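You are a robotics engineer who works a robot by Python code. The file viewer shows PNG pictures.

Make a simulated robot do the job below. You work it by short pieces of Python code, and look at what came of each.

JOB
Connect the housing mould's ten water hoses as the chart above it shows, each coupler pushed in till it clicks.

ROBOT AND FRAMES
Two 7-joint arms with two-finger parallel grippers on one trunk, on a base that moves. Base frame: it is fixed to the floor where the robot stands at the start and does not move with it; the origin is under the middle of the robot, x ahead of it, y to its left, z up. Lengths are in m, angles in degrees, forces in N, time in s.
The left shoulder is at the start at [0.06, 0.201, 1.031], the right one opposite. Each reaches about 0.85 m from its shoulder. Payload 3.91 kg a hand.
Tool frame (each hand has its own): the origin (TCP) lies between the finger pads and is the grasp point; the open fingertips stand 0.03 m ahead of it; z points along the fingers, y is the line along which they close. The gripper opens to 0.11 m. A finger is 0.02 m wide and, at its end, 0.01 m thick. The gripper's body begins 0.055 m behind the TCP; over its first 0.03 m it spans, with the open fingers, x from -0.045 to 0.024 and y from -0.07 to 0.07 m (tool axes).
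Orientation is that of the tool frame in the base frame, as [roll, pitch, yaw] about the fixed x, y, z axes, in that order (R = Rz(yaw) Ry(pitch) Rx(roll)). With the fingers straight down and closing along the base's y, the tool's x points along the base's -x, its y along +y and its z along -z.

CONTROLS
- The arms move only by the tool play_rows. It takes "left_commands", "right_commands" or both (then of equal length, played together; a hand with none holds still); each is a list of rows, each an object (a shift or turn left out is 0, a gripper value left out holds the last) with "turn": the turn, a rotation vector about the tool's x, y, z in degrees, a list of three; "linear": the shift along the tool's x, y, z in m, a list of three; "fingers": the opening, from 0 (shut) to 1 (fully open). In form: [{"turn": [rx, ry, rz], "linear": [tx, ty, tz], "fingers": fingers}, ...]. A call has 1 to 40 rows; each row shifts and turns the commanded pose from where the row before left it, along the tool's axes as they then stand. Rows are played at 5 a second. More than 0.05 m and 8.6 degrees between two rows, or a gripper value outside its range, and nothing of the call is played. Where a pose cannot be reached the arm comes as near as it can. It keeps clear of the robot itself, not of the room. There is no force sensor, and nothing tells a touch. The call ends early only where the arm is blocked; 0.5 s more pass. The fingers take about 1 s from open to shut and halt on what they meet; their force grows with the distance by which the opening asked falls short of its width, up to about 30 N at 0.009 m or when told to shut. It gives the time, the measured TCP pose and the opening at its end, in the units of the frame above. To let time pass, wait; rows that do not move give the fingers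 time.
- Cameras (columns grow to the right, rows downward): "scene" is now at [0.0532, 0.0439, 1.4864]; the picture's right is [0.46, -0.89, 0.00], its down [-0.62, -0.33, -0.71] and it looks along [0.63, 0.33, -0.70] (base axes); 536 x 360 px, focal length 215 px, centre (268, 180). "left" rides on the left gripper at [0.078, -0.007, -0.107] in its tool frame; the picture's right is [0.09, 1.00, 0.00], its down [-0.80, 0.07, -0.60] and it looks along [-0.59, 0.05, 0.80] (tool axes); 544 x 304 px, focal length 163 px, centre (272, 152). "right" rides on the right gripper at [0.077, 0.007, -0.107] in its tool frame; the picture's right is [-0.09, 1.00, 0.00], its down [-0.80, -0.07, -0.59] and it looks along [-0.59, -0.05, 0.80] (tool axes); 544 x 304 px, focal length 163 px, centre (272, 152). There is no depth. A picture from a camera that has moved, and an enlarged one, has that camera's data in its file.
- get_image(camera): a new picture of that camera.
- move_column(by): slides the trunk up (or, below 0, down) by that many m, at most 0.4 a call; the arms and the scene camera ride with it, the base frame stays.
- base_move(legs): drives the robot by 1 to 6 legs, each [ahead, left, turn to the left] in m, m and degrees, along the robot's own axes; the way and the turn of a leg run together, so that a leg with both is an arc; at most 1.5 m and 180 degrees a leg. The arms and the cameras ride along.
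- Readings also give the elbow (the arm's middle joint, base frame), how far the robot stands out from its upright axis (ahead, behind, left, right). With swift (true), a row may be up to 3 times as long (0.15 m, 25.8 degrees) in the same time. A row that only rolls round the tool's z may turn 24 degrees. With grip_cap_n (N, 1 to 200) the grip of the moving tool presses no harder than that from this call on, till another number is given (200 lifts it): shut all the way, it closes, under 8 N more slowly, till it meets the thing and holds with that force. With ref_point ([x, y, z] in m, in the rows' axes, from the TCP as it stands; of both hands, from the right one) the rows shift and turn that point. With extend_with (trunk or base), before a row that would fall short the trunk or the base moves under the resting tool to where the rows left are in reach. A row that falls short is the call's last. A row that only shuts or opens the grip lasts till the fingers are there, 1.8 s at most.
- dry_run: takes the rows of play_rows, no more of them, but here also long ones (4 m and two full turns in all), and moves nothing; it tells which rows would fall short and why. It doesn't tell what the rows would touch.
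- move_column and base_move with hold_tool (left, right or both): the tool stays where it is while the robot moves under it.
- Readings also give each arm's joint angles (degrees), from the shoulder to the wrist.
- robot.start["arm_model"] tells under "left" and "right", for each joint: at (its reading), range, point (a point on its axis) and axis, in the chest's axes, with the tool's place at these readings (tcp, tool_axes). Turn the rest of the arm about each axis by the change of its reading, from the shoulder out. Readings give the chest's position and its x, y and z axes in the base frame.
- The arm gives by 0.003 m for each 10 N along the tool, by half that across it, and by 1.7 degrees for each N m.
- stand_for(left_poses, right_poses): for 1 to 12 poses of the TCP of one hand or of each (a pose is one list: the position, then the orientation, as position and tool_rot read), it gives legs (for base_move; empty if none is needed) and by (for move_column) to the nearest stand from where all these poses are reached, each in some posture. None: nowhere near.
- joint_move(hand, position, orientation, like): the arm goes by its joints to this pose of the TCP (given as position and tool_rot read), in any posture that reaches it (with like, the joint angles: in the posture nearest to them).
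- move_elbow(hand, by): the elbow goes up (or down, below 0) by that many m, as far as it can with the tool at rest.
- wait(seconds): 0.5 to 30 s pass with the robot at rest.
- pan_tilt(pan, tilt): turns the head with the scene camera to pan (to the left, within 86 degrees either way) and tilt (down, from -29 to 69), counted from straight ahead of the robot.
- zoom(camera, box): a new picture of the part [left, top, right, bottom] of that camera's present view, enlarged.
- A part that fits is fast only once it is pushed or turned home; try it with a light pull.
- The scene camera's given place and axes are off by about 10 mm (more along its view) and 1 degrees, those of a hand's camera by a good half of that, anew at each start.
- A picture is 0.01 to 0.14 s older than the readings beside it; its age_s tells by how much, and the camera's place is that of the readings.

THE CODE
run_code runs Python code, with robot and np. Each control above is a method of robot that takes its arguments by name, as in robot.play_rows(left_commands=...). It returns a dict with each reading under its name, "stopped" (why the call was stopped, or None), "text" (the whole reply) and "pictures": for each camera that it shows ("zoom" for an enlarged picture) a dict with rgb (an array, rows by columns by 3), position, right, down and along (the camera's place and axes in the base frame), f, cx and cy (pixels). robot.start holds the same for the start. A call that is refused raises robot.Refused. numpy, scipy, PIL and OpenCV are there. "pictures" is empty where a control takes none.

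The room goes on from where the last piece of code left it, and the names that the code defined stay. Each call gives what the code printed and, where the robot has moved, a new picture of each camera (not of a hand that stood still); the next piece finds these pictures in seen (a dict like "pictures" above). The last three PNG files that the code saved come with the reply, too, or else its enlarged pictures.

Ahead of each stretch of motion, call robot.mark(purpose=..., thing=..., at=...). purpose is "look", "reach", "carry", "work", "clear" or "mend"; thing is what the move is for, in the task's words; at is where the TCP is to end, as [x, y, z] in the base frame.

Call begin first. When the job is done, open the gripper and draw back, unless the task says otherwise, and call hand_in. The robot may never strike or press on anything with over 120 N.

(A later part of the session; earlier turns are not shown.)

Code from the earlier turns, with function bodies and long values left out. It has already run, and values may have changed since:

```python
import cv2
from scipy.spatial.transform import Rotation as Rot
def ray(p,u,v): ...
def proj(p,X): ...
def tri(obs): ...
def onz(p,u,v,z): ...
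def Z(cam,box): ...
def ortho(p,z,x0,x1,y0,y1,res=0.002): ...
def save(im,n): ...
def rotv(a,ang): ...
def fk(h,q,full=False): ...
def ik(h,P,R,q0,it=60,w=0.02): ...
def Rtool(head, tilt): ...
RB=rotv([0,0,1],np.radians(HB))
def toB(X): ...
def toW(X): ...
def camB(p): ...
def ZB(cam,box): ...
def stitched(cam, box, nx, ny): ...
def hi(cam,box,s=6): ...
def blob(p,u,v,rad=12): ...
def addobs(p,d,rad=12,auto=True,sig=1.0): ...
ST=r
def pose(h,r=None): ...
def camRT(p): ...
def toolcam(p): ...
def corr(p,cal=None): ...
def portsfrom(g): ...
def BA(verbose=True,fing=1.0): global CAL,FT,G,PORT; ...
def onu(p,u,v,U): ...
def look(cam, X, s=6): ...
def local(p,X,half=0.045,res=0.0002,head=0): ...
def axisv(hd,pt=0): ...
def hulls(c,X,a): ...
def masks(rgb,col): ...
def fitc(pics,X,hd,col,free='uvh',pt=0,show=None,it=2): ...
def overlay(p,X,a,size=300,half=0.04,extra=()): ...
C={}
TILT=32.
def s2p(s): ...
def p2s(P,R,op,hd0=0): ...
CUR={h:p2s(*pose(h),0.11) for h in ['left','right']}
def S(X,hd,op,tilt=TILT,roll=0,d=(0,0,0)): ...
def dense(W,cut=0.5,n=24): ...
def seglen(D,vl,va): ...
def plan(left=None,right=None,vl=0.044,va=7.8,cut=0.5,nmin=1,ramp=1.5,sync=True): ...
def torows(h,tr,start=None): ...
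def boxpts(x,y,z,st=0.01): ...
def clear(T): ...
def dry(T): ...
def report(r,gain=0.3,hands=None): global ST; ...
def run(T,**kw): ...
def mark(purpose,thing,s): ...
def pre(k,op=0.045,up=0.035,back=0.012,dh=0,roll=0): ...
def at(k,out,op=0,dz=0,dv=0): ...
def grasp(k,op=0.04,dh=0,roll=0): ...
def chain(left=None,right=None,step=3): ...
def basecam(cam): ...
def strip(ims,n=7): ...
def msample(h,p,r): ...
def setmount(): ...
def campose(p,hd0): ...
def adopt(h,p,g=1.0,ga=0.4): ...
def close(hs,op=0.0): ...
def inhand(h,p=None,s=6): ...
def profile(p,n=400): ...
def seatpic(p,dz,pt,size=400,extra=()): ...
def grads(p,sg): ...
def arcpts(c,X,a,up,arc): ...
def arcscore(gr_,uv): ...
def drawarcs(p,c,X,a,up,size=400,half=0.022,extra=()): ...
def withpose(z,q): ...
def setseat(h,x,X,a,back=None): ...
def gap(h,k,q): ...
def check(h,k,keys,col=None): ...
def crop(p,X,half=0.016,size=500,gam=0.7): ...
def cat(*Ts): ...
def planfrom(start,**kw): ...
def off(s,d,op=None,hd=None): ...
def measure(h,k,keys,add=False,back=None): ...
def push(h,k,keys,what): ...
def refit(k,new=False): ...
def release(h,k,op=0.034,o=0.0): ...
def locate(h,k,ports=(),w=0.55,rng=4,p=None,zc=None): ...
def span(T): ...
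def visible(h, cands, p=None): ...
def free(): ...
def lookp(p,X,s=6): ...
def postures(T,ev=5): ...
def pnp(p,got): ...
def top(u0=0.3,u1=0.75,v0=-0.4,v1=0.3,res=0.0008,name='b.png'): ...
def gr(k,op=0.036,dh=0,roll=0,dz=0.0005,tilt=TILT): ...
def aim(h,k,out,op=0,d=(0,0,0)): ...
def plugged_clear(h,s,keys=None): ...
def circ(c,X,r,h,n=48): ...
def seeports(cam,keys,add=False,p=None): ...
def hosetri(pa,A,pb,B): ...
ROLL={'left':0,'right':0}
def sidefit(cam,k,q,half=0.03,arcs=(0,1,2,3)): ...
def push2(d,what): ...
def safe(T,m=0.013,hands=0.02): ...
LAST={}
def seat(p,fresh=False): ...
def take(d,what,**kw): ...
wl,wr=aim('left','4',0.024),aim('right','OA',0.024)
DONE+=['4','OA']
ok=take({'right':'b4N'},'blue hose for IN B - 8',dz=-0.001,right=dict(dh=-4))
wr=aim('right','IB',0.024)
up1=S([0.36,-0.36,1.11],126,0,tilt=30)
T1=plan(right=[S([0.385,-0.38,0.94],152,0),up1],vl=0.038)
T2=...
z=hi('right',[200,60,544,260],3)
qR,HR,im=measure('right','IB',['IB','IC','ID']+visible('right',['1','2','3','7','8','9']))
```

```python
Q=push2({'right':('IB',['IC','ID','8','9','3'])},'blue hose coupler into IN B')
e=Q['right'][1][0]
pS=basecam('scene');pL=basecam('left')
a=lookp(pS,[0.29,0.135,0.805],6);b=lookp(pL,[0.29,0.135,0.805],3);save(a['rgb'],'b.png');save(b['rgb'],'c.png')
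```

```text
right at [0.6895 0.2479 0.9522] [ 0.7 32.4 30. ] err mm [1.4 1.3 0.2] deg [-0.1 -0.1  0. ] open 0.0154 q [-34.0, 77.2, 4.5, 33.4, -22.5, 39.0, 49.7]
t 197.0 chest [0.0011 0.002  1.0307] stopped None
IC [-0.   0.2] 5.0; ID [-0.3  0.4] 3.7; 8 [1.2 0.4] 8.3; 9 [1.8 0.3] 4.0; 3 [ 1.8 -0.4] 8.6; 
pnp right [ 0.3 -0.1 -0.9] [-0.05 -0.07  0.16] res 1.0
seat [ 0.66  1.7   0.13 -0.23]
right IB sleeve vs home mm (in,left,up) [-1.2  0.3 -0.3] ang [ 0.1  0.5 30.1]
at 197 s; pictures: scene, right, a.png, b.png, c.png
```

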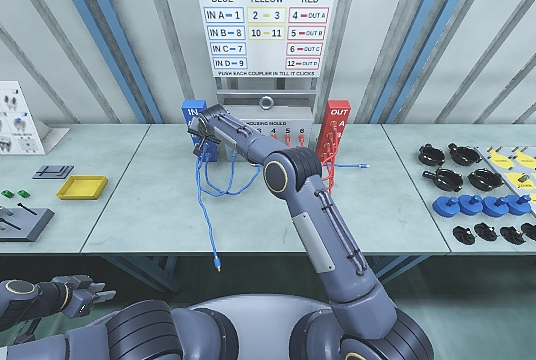

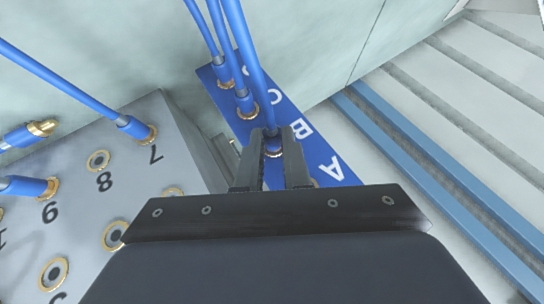

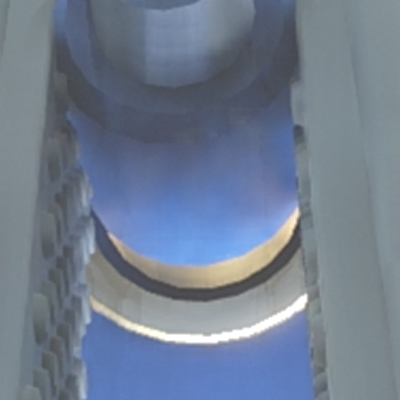

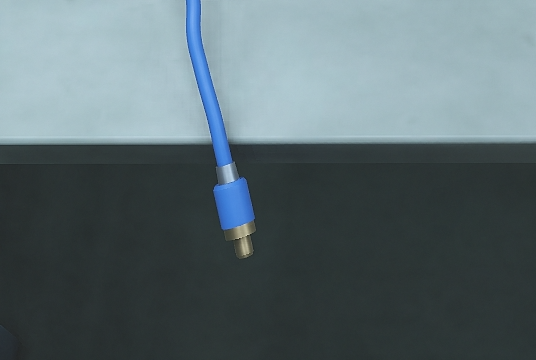

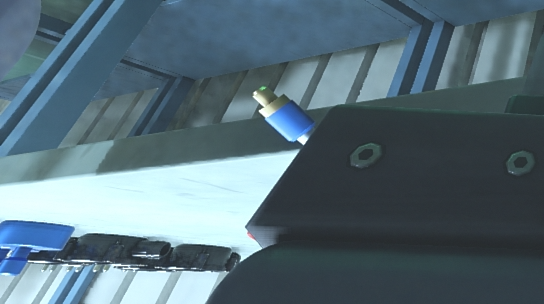

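```python
r=run({'right':np.array([aim('right','IB',0.0045)])})
q,H,im,e=check('right','IB',['IC','ID','8','9','3'])
pS=basecam('scene');pL=basecam('left')
a2=lookp(pS,[0.29,0.135,0.805],6);b2=lookp(pL,[0.29,0.135,0.795],6)
Xc,er=tri([(corr(a),235,203),(corr(b),289,119)]);Xt,er2=tri([(corr(a),245,255),(corr(b),262,93)]);d=Xt-Xc;print(Xc,er,Xt,er2,np.linalg.norm(d))
hd=np.degrees(np.arctan2(d[1],d[0]));pt=np.degrees(np.arcsin(d[2]/np.linalg.norm(d)));print(hd,pt)
X,hd,pt=fitc([a2,b2],Xc,hd,'blue','uvzhp',pt=pt);print(X,hd,pt)
save(np.hstack([overlay(a2,X,axisv(hd,pt),400),overlay(b2,X,axisv(hd,pt),400)]),'a.png')
```

```text
right at [0.687  0.2479 0.9522] [ 0.7 32.4 30. ] err mm [3.8 1.4 0.1] deg [0.3 0.4 0.3] open 0.0154 q [-34.1, 76.8, 4.2, 34.4, -22.7, 38.0, 50.3]
t 197.4 chest [0.0017 0.0023 1.0307] stopped None
IC [0.2 1.1] 5.2; ID [0.1 1.3] 3.7; 8 [1.5 0.8] 8.1; 9 [2.1 0.7] 4.0; 3 [ 2.2 -0. ] 8.4; 
pnp right [ 0.1 -0.7 -1.3] [-0.02 -0.04  0.1 ] res 0.7
seat [ 0.67  1.66  0.13 -0.23]
right IB sleeve vs home mm (in,left,up) [-0.9  0.5 -0.5] ang [ 0.1  0.8 30.1]
[0.2821 0.1535 0.788 ] [0.0016324877773659845, 0.0016324877773659036] [0.261  0.1476 0.7762] [0.00023390051390750178, 0.00023390051390759] 0.024848161665215834
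-164.40887641074022 -28.298141209510305
[0.2822 0.1541 0.7894] -159.00389682703224 -29.71337399449957
at 197 s; pictures: scene, a.png
```

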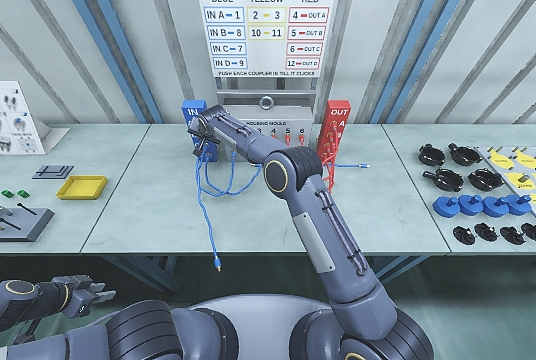

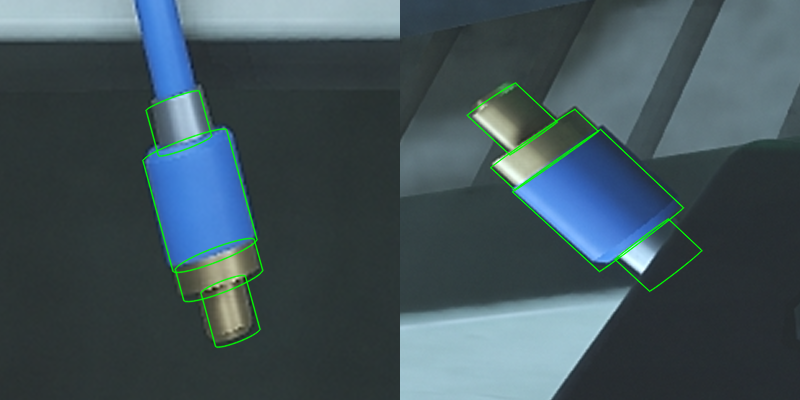

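```python
DONE.append('IB')
XT,HT,PT=X.copy(),-162.,-29.
for hd_,ti,ro in [(-90,32,0),(-70,32,0),(-65,32,8),(-62,30,10),(-70,25,10)]:
    s=S(C['b1R'][1],hd_,0.045,tilt=ti,roll=ro);print(hd_,ti,ro,plugged_clear('right',s),clear({'right':[s]}))
rr=release('right','IB',o=0.0009)
pr_=S(C['b1R'][1]+[-0.006,0,0.04],-66,0.04,tilt=31,roll=6)
pl_=S(XT-axisv(HT,PT)*0.012+[0,0,0.04],HT,0.04,tilt=TILT+PT)
T=planfrom({'right':rr[-1]},left=[off(CUR['left'],[0.02,-0.01,0.13],hd=-35),S([0.30,0.30,0.94],-90,0.04,tilt=10),off(pl_,[0,0.01,0.06],hd=-150),pl_],
   right=[off(rr[-1],[-0.04,-0.03,0.055]),S([0.55,-0.15,1.12],-20,0.04,roll=12),off(pr_,[-0.03,-0.02,0.17],hd=-58),pr_],sync=False)
dry(cat({'right':rr},T,{'left':np.array([S(XT,HT,0.04,tilt=3)])}));postures(T,4);print([plugged_clear('right',s) for s in T['right']])
```

```text
-90 32 0 {'OD': 0.013, 'OC': -0.003, 'OB': 0.016, 'OA': -0.007} {'r-table': (0.048, 0), 'r-mould': (0.043, 0), 'r-OUT': (0.0, 0)}
-70 32 0 {'OD': 0.016, 'OC': -0.0, 'OB': 0.027, 'OA': 0.001} {'r-table': (0.048, 0), 'r-OUT': (0.011, 0)}
-65 32 8 {'OD': 0.024, 'OC': 0.001, 'OA': 0.02} {'r-table': (0.044, 0), 'r-OUT': (0.032, 0)}
-62 30 10 {'OC': 0.013} {'r-table': (0.048, 0), 'r-OUT': (0.036, 0)}
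-70 25 10 {'OC': 0.016, 'OB': 0.03} {'r-OUT': (0.036, 0)}
rows 25 clear {'r-mould': (0.024, 1), 'r-IN': (0.023, 1), 'r-OUT': (0.032, 23)}
every row is in reach
left 3 [  0.22   0.43   0.91 -40.16] [-16. -15. -71. 123.  -8.  48. -94.] elb [-0.02  0.34  1.33] 0.0
left 7 [  0.27   0.36   0.93 -68.26] [-21. -11. -53. 124. -15.  55. -94.] elb [-0.    0.34  1.33] 0.0
left 11 [  0.29   0.29   0.93 -96.43] [ -30.   -3.  -46.  127.  -15.   54. -103.] elb [0.05 0.33 1.35] 0.0
left 15 [   0.3     0.22    0.91 -124.72] [ -37.    6.  -39.  130.  -15.   50. -115.] elb [0.09 0.3  1.35] 0.0
left 19 [   0.29    0.17    0.88 -153.09] [ -40.   17.  -30.  134.  -15.   38. -130.] elb [0.14 0.25 1.36] 0.0
left 21 [   0.29    0.16    0.84 -162.  ] [ -35.   26.  -27.  135.  -14.   28. -138.] elb [0.18 0.22 1.35] 0.0
right 3 [ 0.63  0.15  1.03 -3.42] [-36.  52.  -2.  65. -25.  35.  57.] elb [ 0.28 -0.13  1.28] 0.0
right 7 [  0.59  -0.02   1.08 -12.72] [-35.  30.  -9.  84. -29.  41.  58.] elb [ 0.2  -0.21  1.34] 0.0
right 11 [  0.58  -0.19   1.09 -27.39] [-29.  20. -17.  88. -33.  48.  56.] elb [ 0.16 -0.26  1.35] 0.0
right 15 [  0.63  -0.36   1.04 -47.88] [-14.  31. -24.  75. -30.  48.  56.] elb [ 0.23 -0.26  1.32] 0.1
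right 19 [  0.67  -0.42   0.9  -63.51] [ -4.  53. -28.  61. -26.  44.  68.] elb [ 0.33 -0.25  1.23] 0.1
right 21 [  0.68  -0.41   0.85 -66.  ] [ -3.  60. -29.  58. -25.  41.  73.] elb [ 0.35 -0.24  1.19] 0.0
[{'IB': -0.001}, {}, {}, {}, {}, {}, {}, {}, {}, {}, {}, {}, {}, {}, {}, {}, {}, {}, {}, {'OB': 0.028, 'OA': 0.009}, {'OC': 0.027, 'OB': 0.005}, {'OC': 0.019, 'OB': 0.005}]
at 197 s; pictures: scene
```

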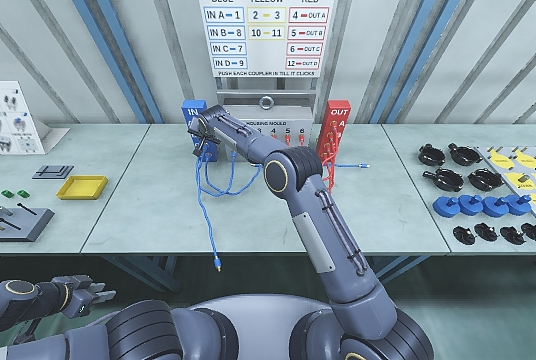

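```python
pr_=S(C['b1R'][1]+[-0.006,0.0,0.035],-61,0.038,tilt=28.5,roll=5)
T=planfrom({'right':rr[-1]},left=[off(CUR['left'],[0.02,-0.01,0.13],hd=-35),S([0.30,0.30,0.94],-90,0.04,tilt=10),off(pl_,[0,0.01,0.06],hd=-150),pl_],
   right=[off(rr[-1],[-0.04,-0.03,0.055]),S([0.55,-0.15,1.12],-20,0.04,roll=12),off(pr_,[-0.025,-0.045,0.17],hd=-52),pr_],sync=False)
safe(cat({'right':rr},T));print([plugged_clear('right',s) for s in T['right'][-5:]],plugged_clear('right',off(pr_,[0.006,0,-0.035])))
mark('clear','blue hose coupler in IN B',T['right'][3]);run({'right':rr})
mark('reach','free end of the blue hose for IN B - 8',pl_);r=run(T)
pS=basecam('scene');pL=basecam('left')
a2=lookp(pS,XT,6);b3=lookp(pL,XT,4)
X,hd,pt=fitc([b3,b2],XT,HT,'blue','uvzhp',pt=PT);print(X,hd,pt)
save(np.hstack([overlay(a2,X,axisv(hd,pt),400),overlay(b3,X,axisv(hd,pt),400),overlay(b3,XT,axisv(HT,PT),400)]),'a.png')
```

```text
rows 25 clear {'r-mould': (0.024, 1), 'r-IN': (0.023, 1), 'r-OUT': (0.034, 24)}
every row is in reach
[{}, {}, {'OA': 0.025}, {'OB': 0.016}, {'OC': 0.026, 'OB': 0.009}] {'OC': 0.012}
right at [0.6906 0.2479 0.9522] [ 0.7 32.4 30. ] err mm [ 1.6  1.  -1.3] deg [-0.2 -0.2  0.2] open 0.0342 q [-33.9, 77.6, 4.6, 32.8, -22.4, 39.3, 49.7]
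t 198.6 chest [0.0011 0.0021 1.0307] stopped None
left at [0.2922 0.1573 0.8352] [-162.    3.    0.] err mm [0.2 0.1 2.2] deg [0.1 0.3 0. ] open 0.0388 q [-34.9, 25.1, -26.1, 135.8, -15.5, 28.9, -137.0]
right at [ 0.6843 -0.4134  0.8438] [-61.   28.5   5. ] err mm [-1.1  1.2 -1.8] deg [-0.1 -0.1 -0.1] open 0.038 q [-0.5, 58.7, -26.2, 58.3, -24.0, 40.7, 65.7]
t 204.4 chest [0.0033 0.0005 1.0299] stopped None
[0.2819 0.1533 0.7891] -161.601199171625 -29.838592969269484
at 204 s; pictures: scene, right, left, a.png
```

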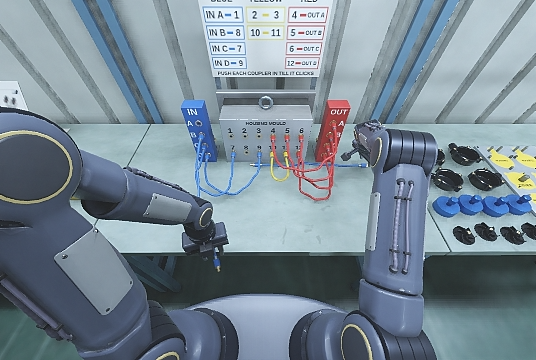

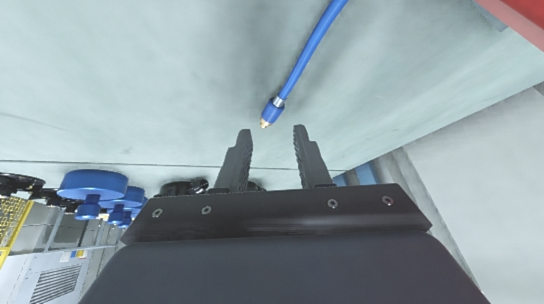

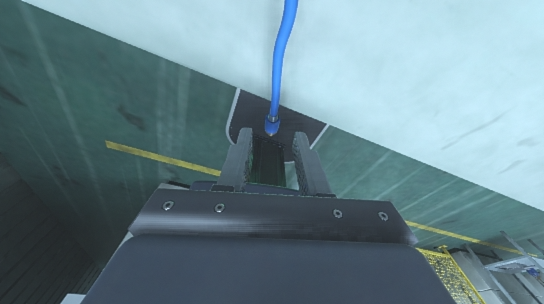

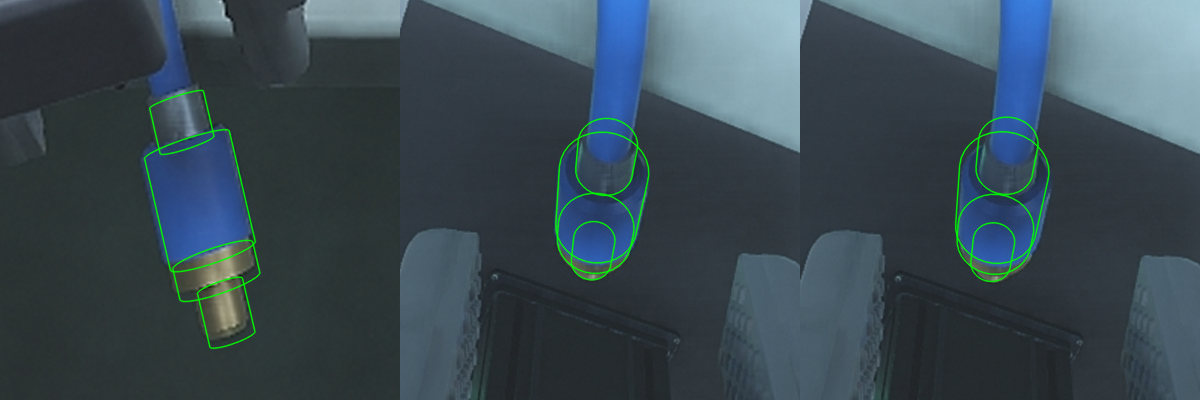

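```python
adopt('left',pL);C['b4F']=('blue',X,hd)
ok=take({'left':'b4F'},'free end of the blue hose for IN B - 8',dz=-0.001,left=dict(tilt=TILT+pt));assert ok
ROLL['left']=0;wl=aim('left','8',0.024)
T=plan(left=[off(CUR['left'],[0.01,-0.005,0.08],hd=-152)+[0,0,0,0,8,0,0],S([0.43,0.04,0.93],-80,0,tilt=26),S([0.60,0.075,0.90],-10,0),wl],vl=0.038)
safe(cat(T,{'left':np.array([aim('left','8',-0.008)])}));print([plugged_clear('left',s) for s in T['left'][-5:]],plugged_clear('left',aim('left','8',0)))
print([round(float(np.linalg.norm(s[:3]-axisv(s[3])*0.02-PORT['IB']+[0.037,0,0])),3) for s in T['left'][:8]])
mark('carry','blue hose coupler to socket 8',wl);r=run(T)
qL,HL,im=measure('left','8',['8']+visible('left',['1','2','3','7','9','10','11','ID','IC']));save(im,'a.png')
```

```text
left adopt [-0.6 -0.9  2. ] [ 0.07  0.36 -0.06]
left at [0.2819 0.1533 0.7881] [-161.6    2.2    0. ] err mm [ 1.1  0.9 -0.3] deg [ 0.  -0.2 -0.1] open 0.0161 q [-32.5, 36.8, -25.6, 138.6, -16.4, 13.6, -134.3]
t 206.5 chest [0.0034 0.0004 1.0299] stopped None
left seat [2.03 1.14 0.07 0.16]
Traceback (most recent call last):
  File "code101", line 3, in <module>
    ok=take({'left':'b4F'},'free end of the blue hose for IN B - 8',dz=-0.001,left=dict(tilt=TILT+pt));assert ok
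                                                                                                              ^^
AssertionError
at 206 s; pictures: scene, left, seat.png
```

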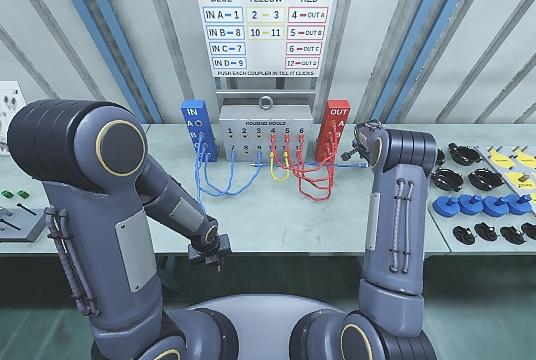

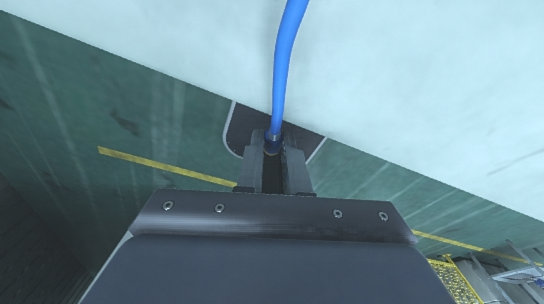

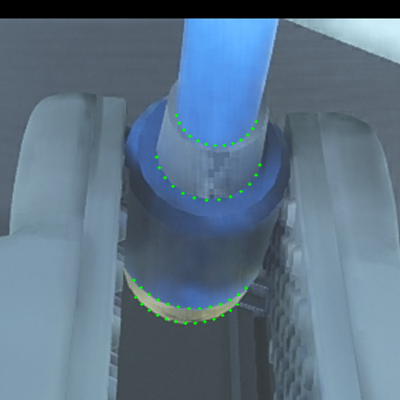

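```python
ROLL['left']=0;wl=aim('left','8',0.024)
T=plan(left=[off(CUR['left'],[0.01,-0.005,0.08],hd=-152)+[0,0,0,0,8,0,0],S([0.43,0.04,0.93],-80,0,tilt=26),S([0.60,0.075,0.90],-10,0),wl],vl=0.038)
safe(cat(T,{'left':np.array([aim('left','8',-0.008)])}));print([plugged_clear('left',s) for s in T['left'][-5:]],plugged_clear('left',aim('left','8',0)))
dd=[round(float(np.linalg.norm(s[:3]-axisv(s[3])*0.02-PORT['IB']+[0.037,0,0])),3) for s in T['left'][:8]];print(dd);assert max(dd)<0.42
mark('carry','blue hose coupler to socket 8',wl);r=run(T)
qL,HL,im=measure('left','8',['8']+visible('left',['1','2','3','7','9','10','11','ID','IC']));save(im,'a.png')
```

```text
rows 25 clear {'l-mould': (0.012, 24)}
every row is in reach
Traceback (most recent call last):
  File "code102", line 4, in <module>
    safe(cat(T,{'left':np.array([aim('left','8',-0.008)])}));print([plugged_clear('left',s) for s in T['left'][-5:]],plugged_clear('left',aim('left','8',0)))
    ~~~~^^^^^^^^^^^^^^^^^^^^^^^^^^^^^^^^^^^^^^^^^^^^^^^^^^^^
  File "code83", line 7, in safe
    assert all(v[0]>=(hands if k=='hands' else m) for k,v in cl.items()),'clearance'
           ~~~^^^^^^^^^^^^^^^^^^^^^^^^^^^^^^^^^^^^^^^^^^^^^^^^^^^^^^^^^^
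AssertionError: clearance
at 206 s; pictures: scene
```

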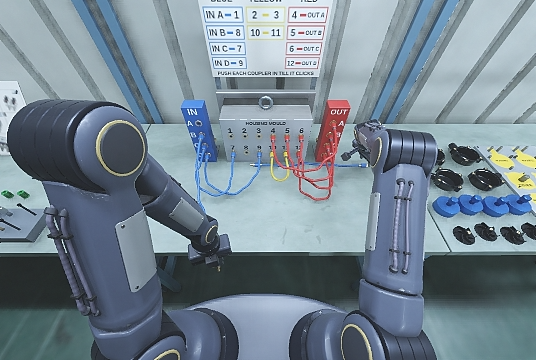

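```python
safe(cat(T,{'left':np.array([aim('left','8',0)])}));print([plugged_clear('left',s) for s in T['left'][-5:]],plugged_clear('left',aim('left','8',0)))
dd=[round(float(np.linalg.norm(s[:3]-axisv(s[3])*0.02-PORT['IB']+[0.037,0,0])),3) for s in T['left'][:8]];print(dd);assert max(dd)<0.42
mark('carry','blue hose coupler to socket 8',wl);r=run(T)
qL,HL,im=measure('left','8',['8']+visible('left',['1','2','3','7','9','10','11','ID','IC']));save(im,'a.png')
```

```text
rows 25 clear {'l-mould': (0.02, 24)}
every row is in reach
[{}, {}, {'9': 0.027}, {'9': 0.022, '7': 0.026}, {'9': 0.021, '7': 0.021}] {'9': 0.02, '7': 0.021, '4': 0.029}
[0.409, 0.395, 0.38, 0.368, 0.357, 0.348, 0.339, 0.331]
left at [0.6685 0.0836 0.8595] [ 0.7 30.9  0. ] err mm [1.5 1.9 0.9] deg [0.  0.1 0.3] open 0.0162 q [-44.3, 68.5, -56.0, 78.8, 46.8, 28.1, -16.6]
t 212.2 chest [0.0044 0.0002 1.0306] stopped None
8 [1.9 0.8] 6.2; 9 [2.1 0.9] 4.8; 10 [2.3 0.9] 4.5; 11 [2.4 0.9] 4.4; ID [0.9 0.9] 4.9; 
pnp left [-1.8 -0.7 -0.9] [0.04 0.02 0.  ] res 0.5
seat [ 1.81  1.4   0.1  -0.61]
left adopt [-0.3  0.9  0.6] [0.01 0.15 0.25]
left 8 sleeve vs home mm (in,left,up) [-24.4   0.9   0.4] ang [ 0.  -1.   0.2]
at 212 s; pictures: scene, left, a.png
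```

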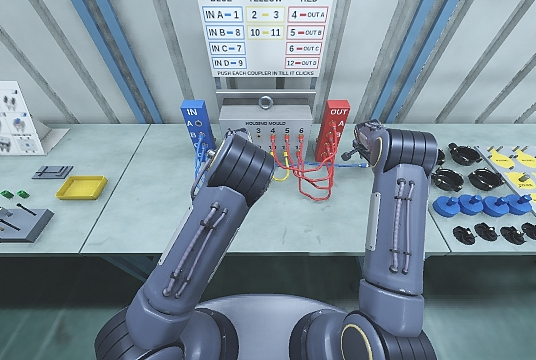

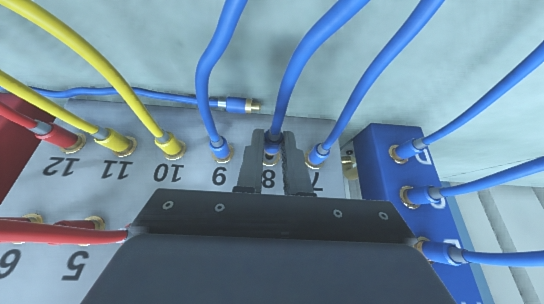

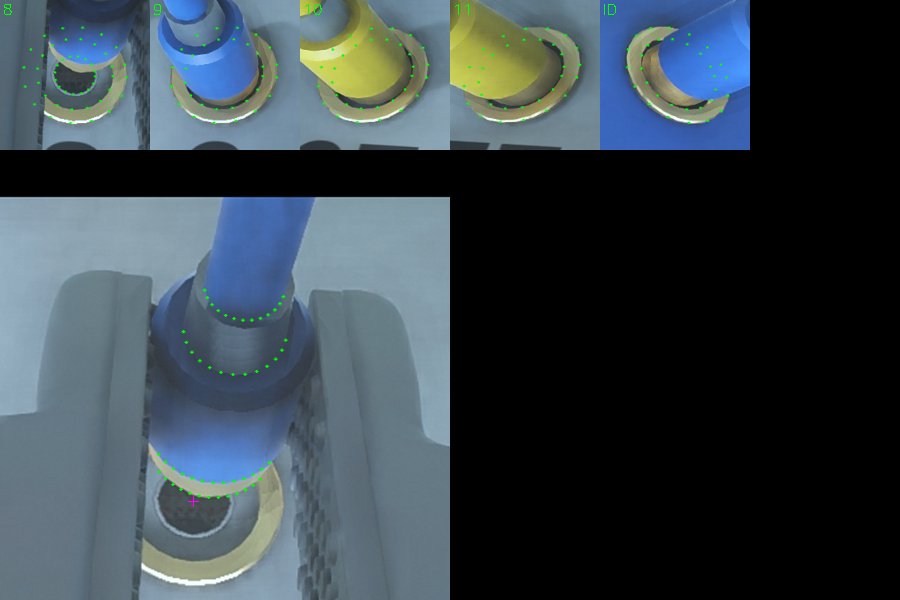

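```python
PUSH=[0.020,0.014,0.007,0.002,-0.003,-0.0075,-0.0075,-0.002,0.003]
Q=push2({'left':('8',['9','10','11','ID','IC'])},'blue hose coupler into socket 8')
pR,i2=locate('right','b1R');save(i2,'b.png')
```

```text
left at [0.6896 0.0838 0.8597] [ 0.7 30.6  0. ] err mm [ 4.6  1.5 -0.8] deg [0.1 0.3 0. ] open 0.0161 q [-41.3, 71.1, -56.5, 71.9, 45.5, 31.3, -13.8]
t 214.3 chest [0.0053 0.0003 1.0305] stopped None
9 [-0.8 -0.1] 4.8; 10 [-0.8 -0.2] 4.2; 11 [-1.1 -0.3] 4.3; ID [-1.8  0.1] 4.6; IC [-1.7 -0.2] 4.8; 
pnp left [ 0.5  0.1 -0.3] [ 0.    0.15 -0.05] res 0.4
seat [ 1.74  1.64  0.12 -0.16]
left 8 sleeve vs home mm (in,left,up) [ 1.2  0.  -0.7] ang [ 0.1 -0.9  0.1]
b1R along,side,head,pitch [ 1.7  0.6 -0.6 -0.5] score 11.3 -> [ 0.6903 -0.4142  0.8097]
right adopt [ 1.4 -0.7 -1.3] [-0.18 -0.02 -0.14]
at 214 s; pictures: scene, left, a.png, b.png
```

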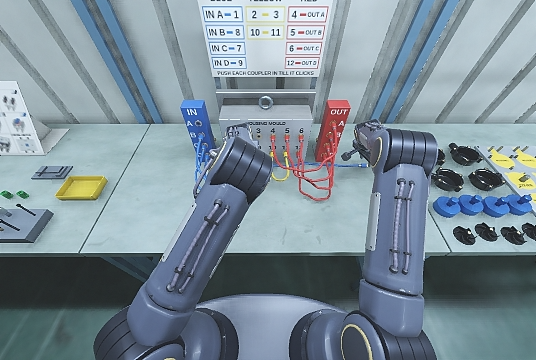

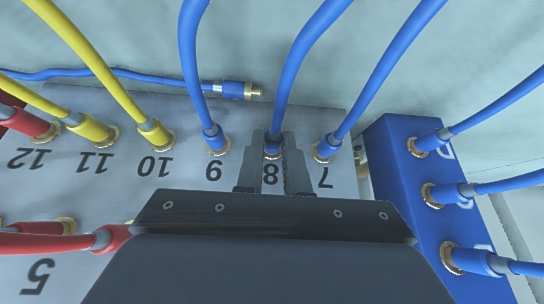

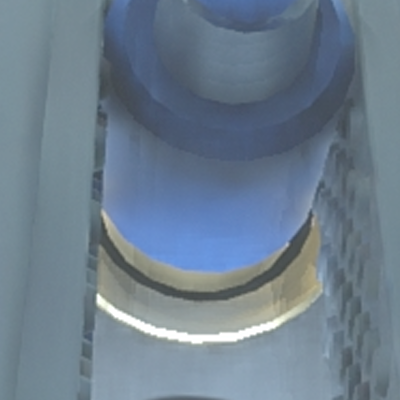

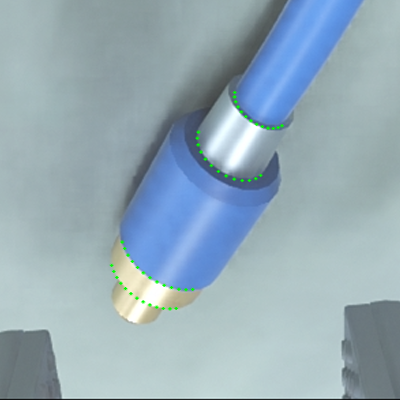

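```python
DONE.append('8')
rl=release('left','8',o=-0.0008);pk=S([0.42,0.43,0.99],60,0.036)
T=planfrom({'left':rl[-1]},left=[off(rl[-1],[-0.04,0,0.07]),S([0.54,0.16,1.05],15,0.036),pk])
safe(cat({'left':rl},T));print([plugged_clear('left',s) for s in T['left']])
mark('clear','blue hose coupler in socket 8',pk);run({'left':rl});r=run(T)
def take(d,what,dz=-0.001,**kw):
    for h in d:LAST.pop(h,None)
    g={h:gr(k,dz=dz,**kw.get(h,{})) for h,k in d.items()}
    mark('reach',what,next(iter(g.values())))
    T=plan(**{h:[s] for h,s in g.items()},nmin=3)
    T=cat(T,{h:np.array([off(s,0,op=0)]) for h,s in g.items()})
    r=run(T,grip_cap_n=200);ims=[];ok=True
    for h in d:
        x,X,a,im=seat(inhand(h));print(h,'seat',x.round(2));setseat(h,x,X,a);ims.append(im)
        ok&=(-3<x[0]<3) and abs(x[1])<9 and 0.0143<r[h+'_opening']<0.0168
    save(np.hstack(ims),'seat.png');return ok
ok=take({'right':'b1R'},'blue hose for IN A - 1',dz=0.0,right=dict(dh=27,tilt=29,roll=4,op=0.035));print(ok)
lay=S([0.43,-0.12,0.87],-86,0)
W=[off(CUR['right'],[-0.015,-0.025,0.025]),S([0.56,-0.505,0.87],-88,0,tilt=30),S([0.36,-0.52,0.96],-112,0,tilt=28),S([0.30,-0.50,1.13],-108,0,tilt=20),S([0.39,-0.36,1.18],-92,0,tilt=15),S([0.43,-0.11,1.15],-85,0,tilt=15),S([0.43,-0.115,0.97],-85,0,tilt=28),lay]
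T=plan(right=W,vl=0.038);dry(T);postures(T,4)
```

```text
rows 16 clear {'l-mould': (0.019, 1)}
every row is in reach
[{'9': 0.021, '7': 0.021, '8': -0.002}, {}, {}, {}, {}, {}, {}, {}, {}, {}, {}, {}, {}, {}]
left at [0.6934 0.0838 0.8597] [ 0.7 30.6  0. ] err mm [-0.   0.6  0.4] deg [ 0.2 -0.2  0.2] open 0.0342 q [-41.2, 71.4, -56.8, 71.1, 45.2, 32.3, -13.2]
t 215.3 chest [0.0031 0.0002 1.0305] stopped None
left at [0.42 0.43 0.99] [60. 32.  0.] err mm [ 0.9  1.4 -1.8] deg [0.1 0.  0.1] open 0.035 q [-54.8, 47.7, -101.9, 113.4, 33.7, 33.5, 4.2]
t 219.2 chest [ 0.0028 -0.0005  1.0301] stopped None
right at [ 0.6903 -0.4142  0.8097] [-63.1  29.    4. ] err mm [-1.2  2.8  0.8] deg [-0.  -0.1 -0.1] open 0.0155 q [0.1, 63.9, -27.5, 55.0, -23.8, 40.7, 68.9]
t 220.7 chest [ 0.0028 -0.0005  1.0301] stopped None
right seat [ 1.52  2.47  0.17 -1.15]
True
rows 33 clear {'r-OUT': (0.04, 0)}
every row is in reach
right 3 [  0.6   -0.48   0.86 -79.44] [ -2.  53. -35.  68. -24.  44.  78.] elb [ 0.33 -0.26  1.22] 0.0
right 7 [   0.46   -0.51    0.92 -100.24] [-10.  37. -47.  87. -26.  49.  89.] elb [ 0.26 -0.26  1.29] 0.0
right 11 [   0.34   -0.51    1.01 -110.24] [-25.  13. -58.  97. -35.  64.  94.] elb [ 0.13 -0.29  1.35] 0.1
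right 15 [   0.33   -0.46    1.14 -103.14] [-42.  -5. -49.  87. -43.  95.  93.] elb [ 0.04 -0.34  1.34] 0.1
right 19 [  0.39  -0.32   1.17 -91.82] [-49.   6. -42.  81. -31.  99.  95.] elb [ 0.08 -0.29  1.36] 0.0
right 23 [  0.42  -0.18   1.15 -86.83] [-56.  19. -36.  79. -22.  97. 106.] elb [ 0.12 -0.23  1.36] 0.0
right 27 [  0.43  -0.11   1.03 -85.02] [-57.  33. -34.  91. -22.  79. 118.] elb [ 0.16 -0.15  1.35] 0.0
right 31 [  0.43  -0.12   0.88 -85.87] [-54.  51. -33. 101. -24.  59. 129.] elb [ 0.22 -0.08  1.3 ] 0.0
right 32 [  0.43  -0.12   0.87 -86.  ] [-53.  53. -33. 101. -24.  58. 130.] elb [ 0.22 -0.07  1.3 ] 0.0
at 221 s; pictures: scene, right, left, seat.png
```

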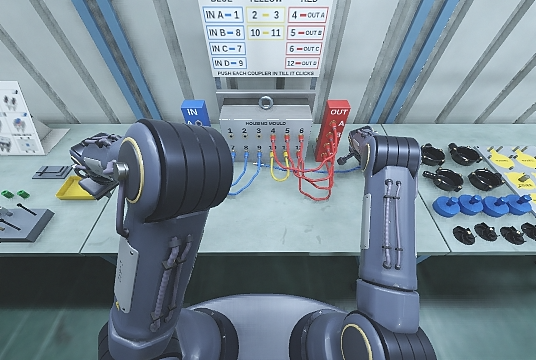

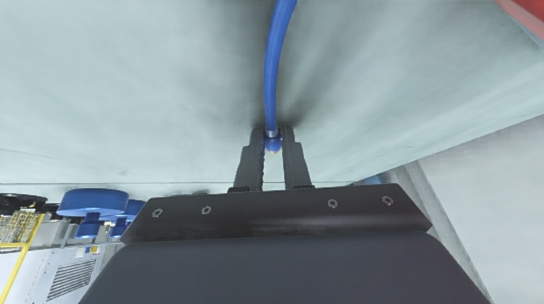

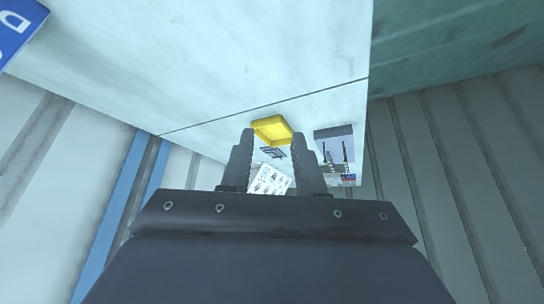

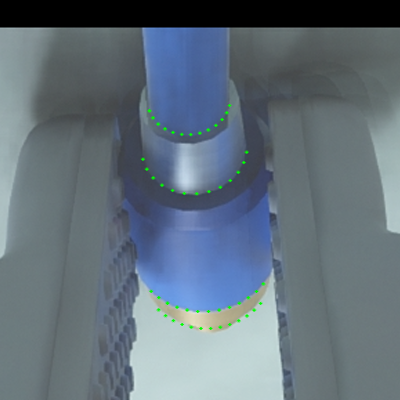

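```python
T=plan(right=W[:3]+[S([0.31,-0.49,1.14],-106,0,tilt=19)],vl=0.036);safe(T)
mark('carry','blue hose for IN A - 1',lay);r=run(T)
```

```text
rows 18 clear {'r-OUT': (0.039, 0)}
every row is in reach
right at [ 0.31 -0.49  1.14] [-106.   19.    0.] err mm [-2.   1.   0.4] deg [-0.3 -0.1 -0.1] open 0.0155 q [-36.5, -7.5, -48.2, 86.2, -44.2, 94.4, 90.2]
t 224.7 chest [ 0.0012 -0.0002  1.031 ] stopped None
at 225 s; pictures: scene, right
```

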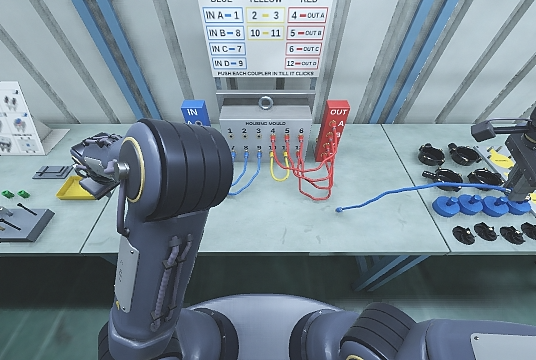

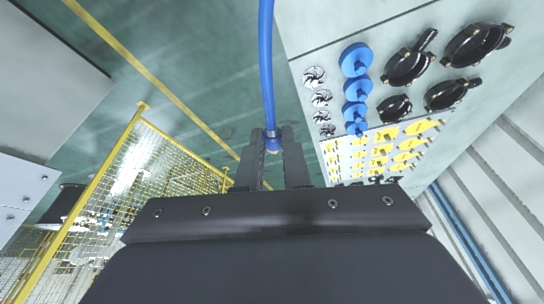

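```python
T=plan(right=[S([0.39,-0.36,1.19],-93,0,tilt=15),S([0.42,-0.11,1.17],-87,0,tilt=15),S([0.42,-0.115,0.97],-88,0,tilt=27),S([0.42,-0.12,0.87],-88,0,tilt=29.5)],vl=0.034);safe(T)
r=run(T);top(0.3,0.7,-0.3,0.6,0.001)
```

```text
rows 22 clear {}
every row is in reach
right at [ 0.42 -0.12  0.87] [-88.   29.5   0. ] err mm [-0.8  2.5 -0. ] deg [ 0.1 -0.2  0.1] open 0.0155 q [-51.4, 49.6, -30.2, 103.3, -25.4, 57.3, 132.5]
t 230.1 chest [0.0025 0.0018 1.0297] stopped None
at 230 s; pictures: scene, right, b.png
```

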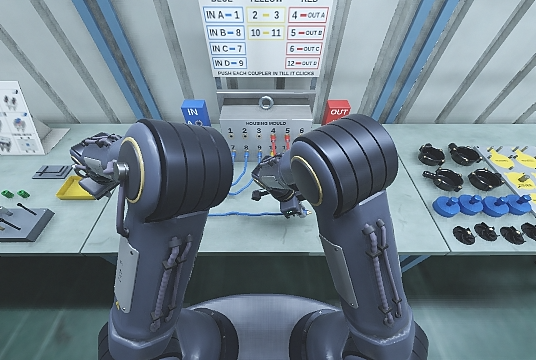

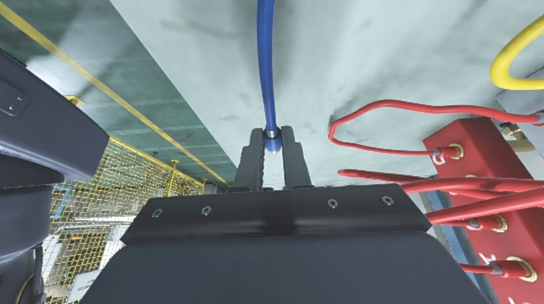

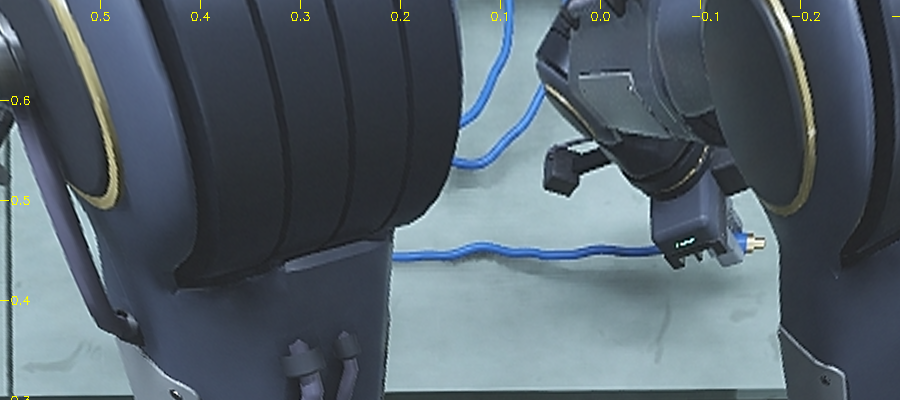

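```python
pL=basecam('left');save(cv2.resize(pL['rgb'],None,fx=2,fy=2),'a.png');print(proj(corr(pL),np.array([0.44,0.325,0.809])))
C['b1L']=('blue',np.array([0.44,0.325,0.8088]),90.)
pl_=pre('b1L',op=0.04,up=0.055,back=0.03)
T=plan(left=[off(pl_,[0,0.01,0.07],hd=82),pl_])
dry(cat(T,{'left':np.array([gr('b1L')])}));postures(T,3);print(toB(ST['left_elbow']),toB(ST['right_elbow']))
```

```text
[208.1962 -97.8535]
rows 8 clear {'l-table': (0.049, 7)}
every row is in reach
left 2 [ 0.43  0.36  0.96 73.01] [-59.  67. -99. 113.  39.  43.  26.] elb [ 0.22 -0.    1.25] 0.1
left 5 [ 0.44  0.3   0.88 88.61] [-57.  85. -92. 109.  47.  51.  51.] elb [ 0.24 -0.05  1.16] 0.0
left 6 [ 0.44  0.3   0.86 90.  ] [-57.  86. -90. 108.  48.  51.  53.] elb [ 0.25 -0.05  1.15] 0.0
[0.2033 0.0877 1.3131] [ 0.2188 -0.0849  1.3058]
at 230 s; pictures: scene, a.png
```

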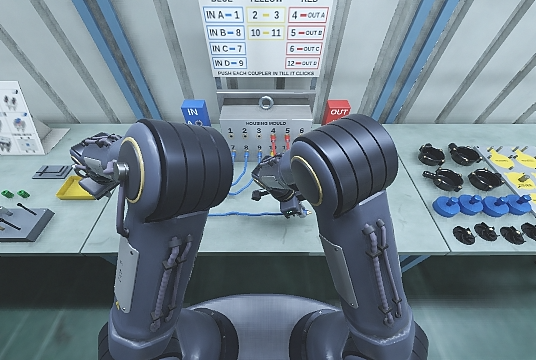

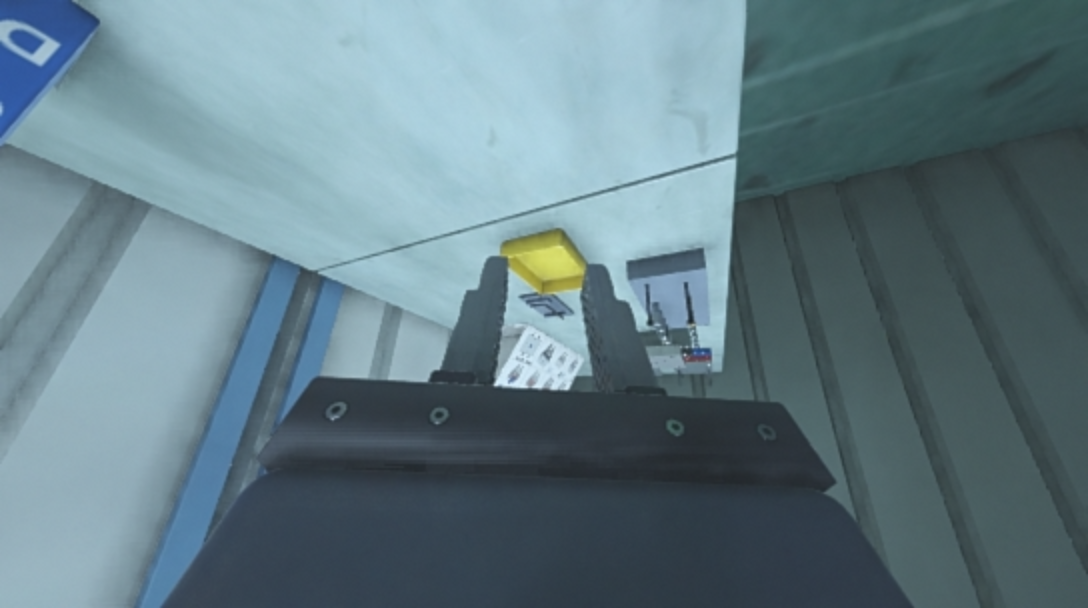

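```python
pl_=pre('b1L',op=0.036,up=0.085,back=0.035);cz=toB(ST['chest position']);P,R=s2p(pl_)
q0=np.array(ST['left_joint angles'])
for seed in ([-6.7,33.4,-31.2,111.1,-63.2,35.6,120],[5,45,10,100,-70,70,135],[-25,45,-40,110,-30,45,110]):
    q1,e=ik('left',P-cz,R,seed,100);print(q1.round(0),round(e,4),(fk('left',q1,True)[2][3]+cz).round(2))
    tr=[]
    for t in np.linspace(0,1,11):
        p,r_=fk('left',q0+(q1-q0)*t);tr.append(p2s(p+cz,r_,0.036,70))
    print(np.array(tr)[::2,:6].round(2),clear({'left':tr}))
```

```text
[-25.  35. -22. 108. -49.  58. 129.] 0.0001 [0.24 0.22 1.32]
[[ 0.42  0.43  0.99 59.92 32.12 -0.01]
 [ 0.41  0.39  0.93 66.85 21.11  4.44]
 [ 0.39  0.36  0.89 73.38 17.   10.58]
 [ 0.39  0.33  0.88 79.59 19.55 14.03]
 [ 0.41  0.31  0.88 85.4  26.01 11.06]
 [ 0.44  0.29  0.89 90.   32.01  0.  ]] {}
[  3.  33.  14. 108. -64.  72. 139.] 0.0001 [0.25 0.31 1.29]
[[ 0.42  0.43  0.99 59.92 32.12 -0.01]
 [ 0.39  0.38  0.9  66.19 14.95  9.2 ]
 [ 0.36  0.34  0.85 70.8   8.38 20.19]
 [ 0.35  0.31  0.84 75.91 12.65 25.69]
 [ 0.38  0.3   0.85 82.9  23.38 19.63]
 [ 0.44  0.29  0.89 89.99 31.99 -0.01]] {}
[-40.  41. -44. 108. -34.  50. 118.] 0.0 [0.23 0.16 1.32]
[[ 0.42  0.43  0.99 59.92 32.12 -0.01]
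 [ 0.42  0.4   0.95 66.64 24.88  2.04]
 [ 0.41  0.36  0.92 73.39 22.01  5.41]
 [ 0.41  0.34  0.9  79.8  23.39  7.53]
 [ 0.42  0.31  0.89 85.52 27.52  6.14]
 [ 0.44  0.29  0.89 90.   32.   -0.  ]] {}
at 230 s; pictures: none, as the robot has not moved
```

```python
def jmove(h,s,like):
    P,R=s2p(s);r=robot.joint_move(hand=h,position=[float(x) for x in toW(P)],orientation=[float(x) for x in Rot.from_matrix(RB@R).as_euler('xyz',degrees=True)],like=[float(x) for x in like])
    CUR[h]=s.copy();report(r,hands=[h]);return r
mark('reach','blue hose for IN A - 1',pl_)
r=jmove('left',pl_,[-25,35,-22,108,-49,58,129])
top(0.3,0.7,-0.3,0.6,0.001)
pL=basecam('left');z=lookp(pL,C['b1L'][1],3);save(z['rgb'],'a.png')
```

```text
left at [0.44   0.29   0.8938] [90. 32.  0.] err mm [ 0.6 -0.8 -0.2] deg [ 0.2 -0.1  0.3] open 0.035 q [-25.8, 34.8, -23.6, 107.7, -47.8, 57.2, 128.6]
t 233.2 chest [0.0027 0.0019 1.0302] stopped None
at 233 s; pictures: scene, left, b.png, a.png
```

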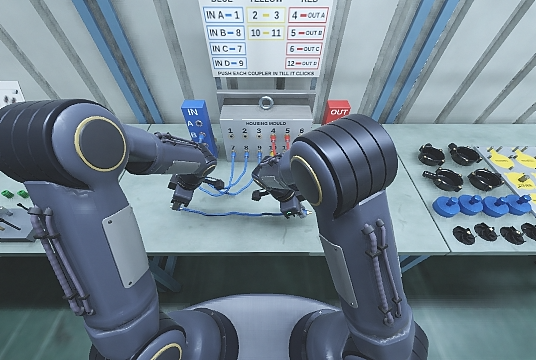

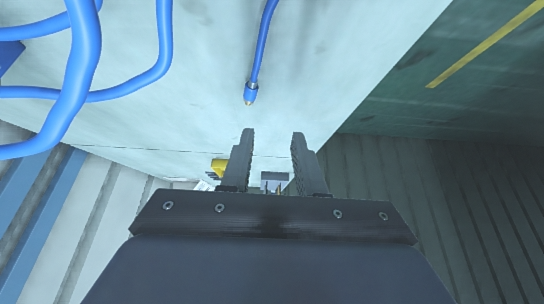

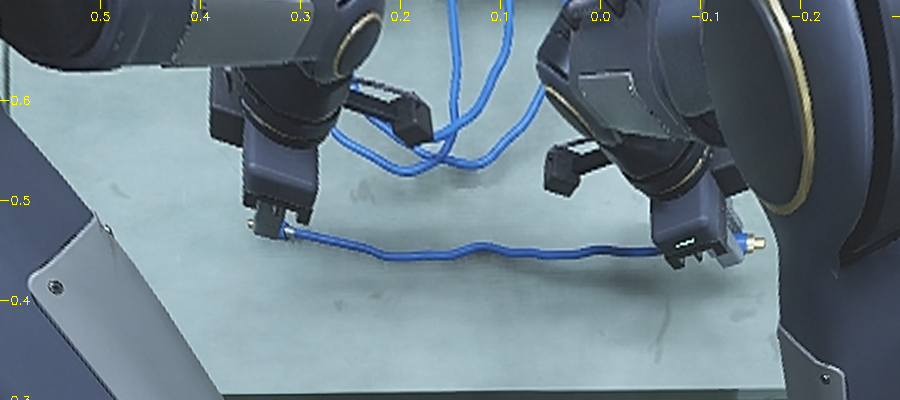

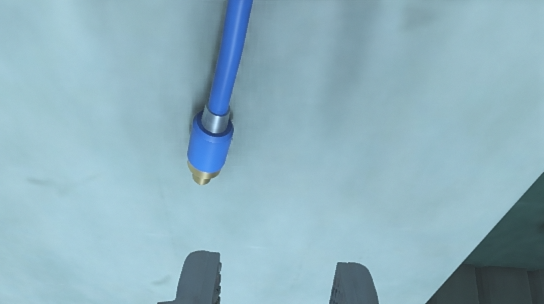

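```python
X=onz(corr(z),210,143,0.8088);z=lookp(pL,X,5);X,hd,_=fitc([z],X,78,'blue');print(X,hd);C['b1L']=('blue',X,hd)
pL,i1=locate('left','b1L',w=0.0);save(i1,'b.png')
g=gr('b1L',dz=-0.001)
T=plan(left=[off(g,[0.002,-0.008,0.035]),g],vl=0.03);T=cat(T,{'left':np.array([off(g,0,op=0)])});safe(T)
mark('reach','blue hose for IN A - 1',g);r=run(T);LAST.pop('left',None)
x,X,a,im=seat(inhand('left'));print(x.round(2));setseat('left',x,X,a);save(im,'seat.png')
assert -3<x[0]<3 and abs(x[1])<8 and 0.0143<r['left_opening']<0.0168
ROLL={'left':0,'right':0};wl=aim('left','IA',0.024);wr=S([0.635,0.05,1.0],0.65,0,tilt=29.5)
T=plan(left=[off(CUR['left'],[-0.01,0.0,0.14],hd=68),S([0.52,0.29,1.05],28,0),S([0.61,0.25,1.025],4,0),wl],right=[off(CUR['right'],[0.0,0.03,0.11],hd=-78),S([0.50,-0.04,1.05],-30,0,tilt=29.5),S([0.58,0.03,1.02],-4,0,tilt=29.5),wr])
print(span(T));safe(T);print([plugged_clear('right',s) for s in T['right']])
mark('carry','blue hose coupler to IN A',wl);r=run(T)
qL,HL,im=measure('left','IA',['IA']+visible('left',['7','8','1','2','3']));save(im,'a.png')
```

```text
[0.467  0.3211 0.8088] 78.41488799337128
b1L along,side,head,pitch [ 0.  -0.   0.  -0.6] score 11.6 -> [0.4671 0.3211 0.8088]
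left adopt [-2.3 -0.7 -2.8] [ 0.06 -0.03  0.27]
rows 6 clear {'l-table': (0.047, 4)}
every row is in reach
left at [0.4671 0.3211 0.8078] [78.4 32.   0. ] err mm [2.3 1.6 2. ] deg [ 0.3 -0.1 -0.1] open 0.0151 q [-19.3, 46.0, -27.2, 108.0, -59.4, 38.1, 129.2]
t 235.2 chest [0.0028 0.0019 1.0302] stopped None
[ 0.22 -0.44 -0.05  0.09]
[0.405 0.396 0.385 0.37  0.357 0.346 0.336 0.324 0.311 0.294 0.274 0.247 0.22  0.205 0.2  ]
rows 15 clear {}
every row is in reach
[{}, {}, {}, {}, {}, {}, {}, {}, {}, {}, {}, {}, {}, {}, {}]
left at [0.6677 0.2475 1.0054] [ 0.7 32.4  0. ] err mm [2.7 1.4 2.9] deg [ 0.  -0.   0.1] open 0.0151 q [-3.0, 34.1, -1.3, 75.1, -27.9, 40.5, 13.4]
right at [0.635 0.05  1.   ] [ 0.6 29.5  0. ] err mm [-1.1 -0.4 -2.5] deg [-0.1  0.  -0.2] open 0.0155 q [-36.2, 51.4, -7.0, 65.0, -33.3, 51.8, 44.9]
t 239.4 chest [0.0032 0.0014 1.0318] stopped None
IA [-0.   0.2] 6.0; 7 [0.  0.1] 4.0; 8 [-0.1 -0.2] 3.9; 1 [-0. -0.] 8.2; 2 [-0.2 -0.1] 8.5; 3 [-0.5 -0.3] 8.2; 
pnp left [-0.2 -0.1  0.3] [ 0.03  0.05 -0.06] res 0.4
seat [ 0.17 -0.17 -0.03  0.44]
left adopt [2.7 0.2 2.8] [0.01 0.14 0.09]
left IA sleeve vs home mm (in,left,up) [-21.4   0.2   2.8] ang [0.  0.6 0.1]
at 239 s; pictures: scene, right, left, b.png, seat.png, a.png
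```

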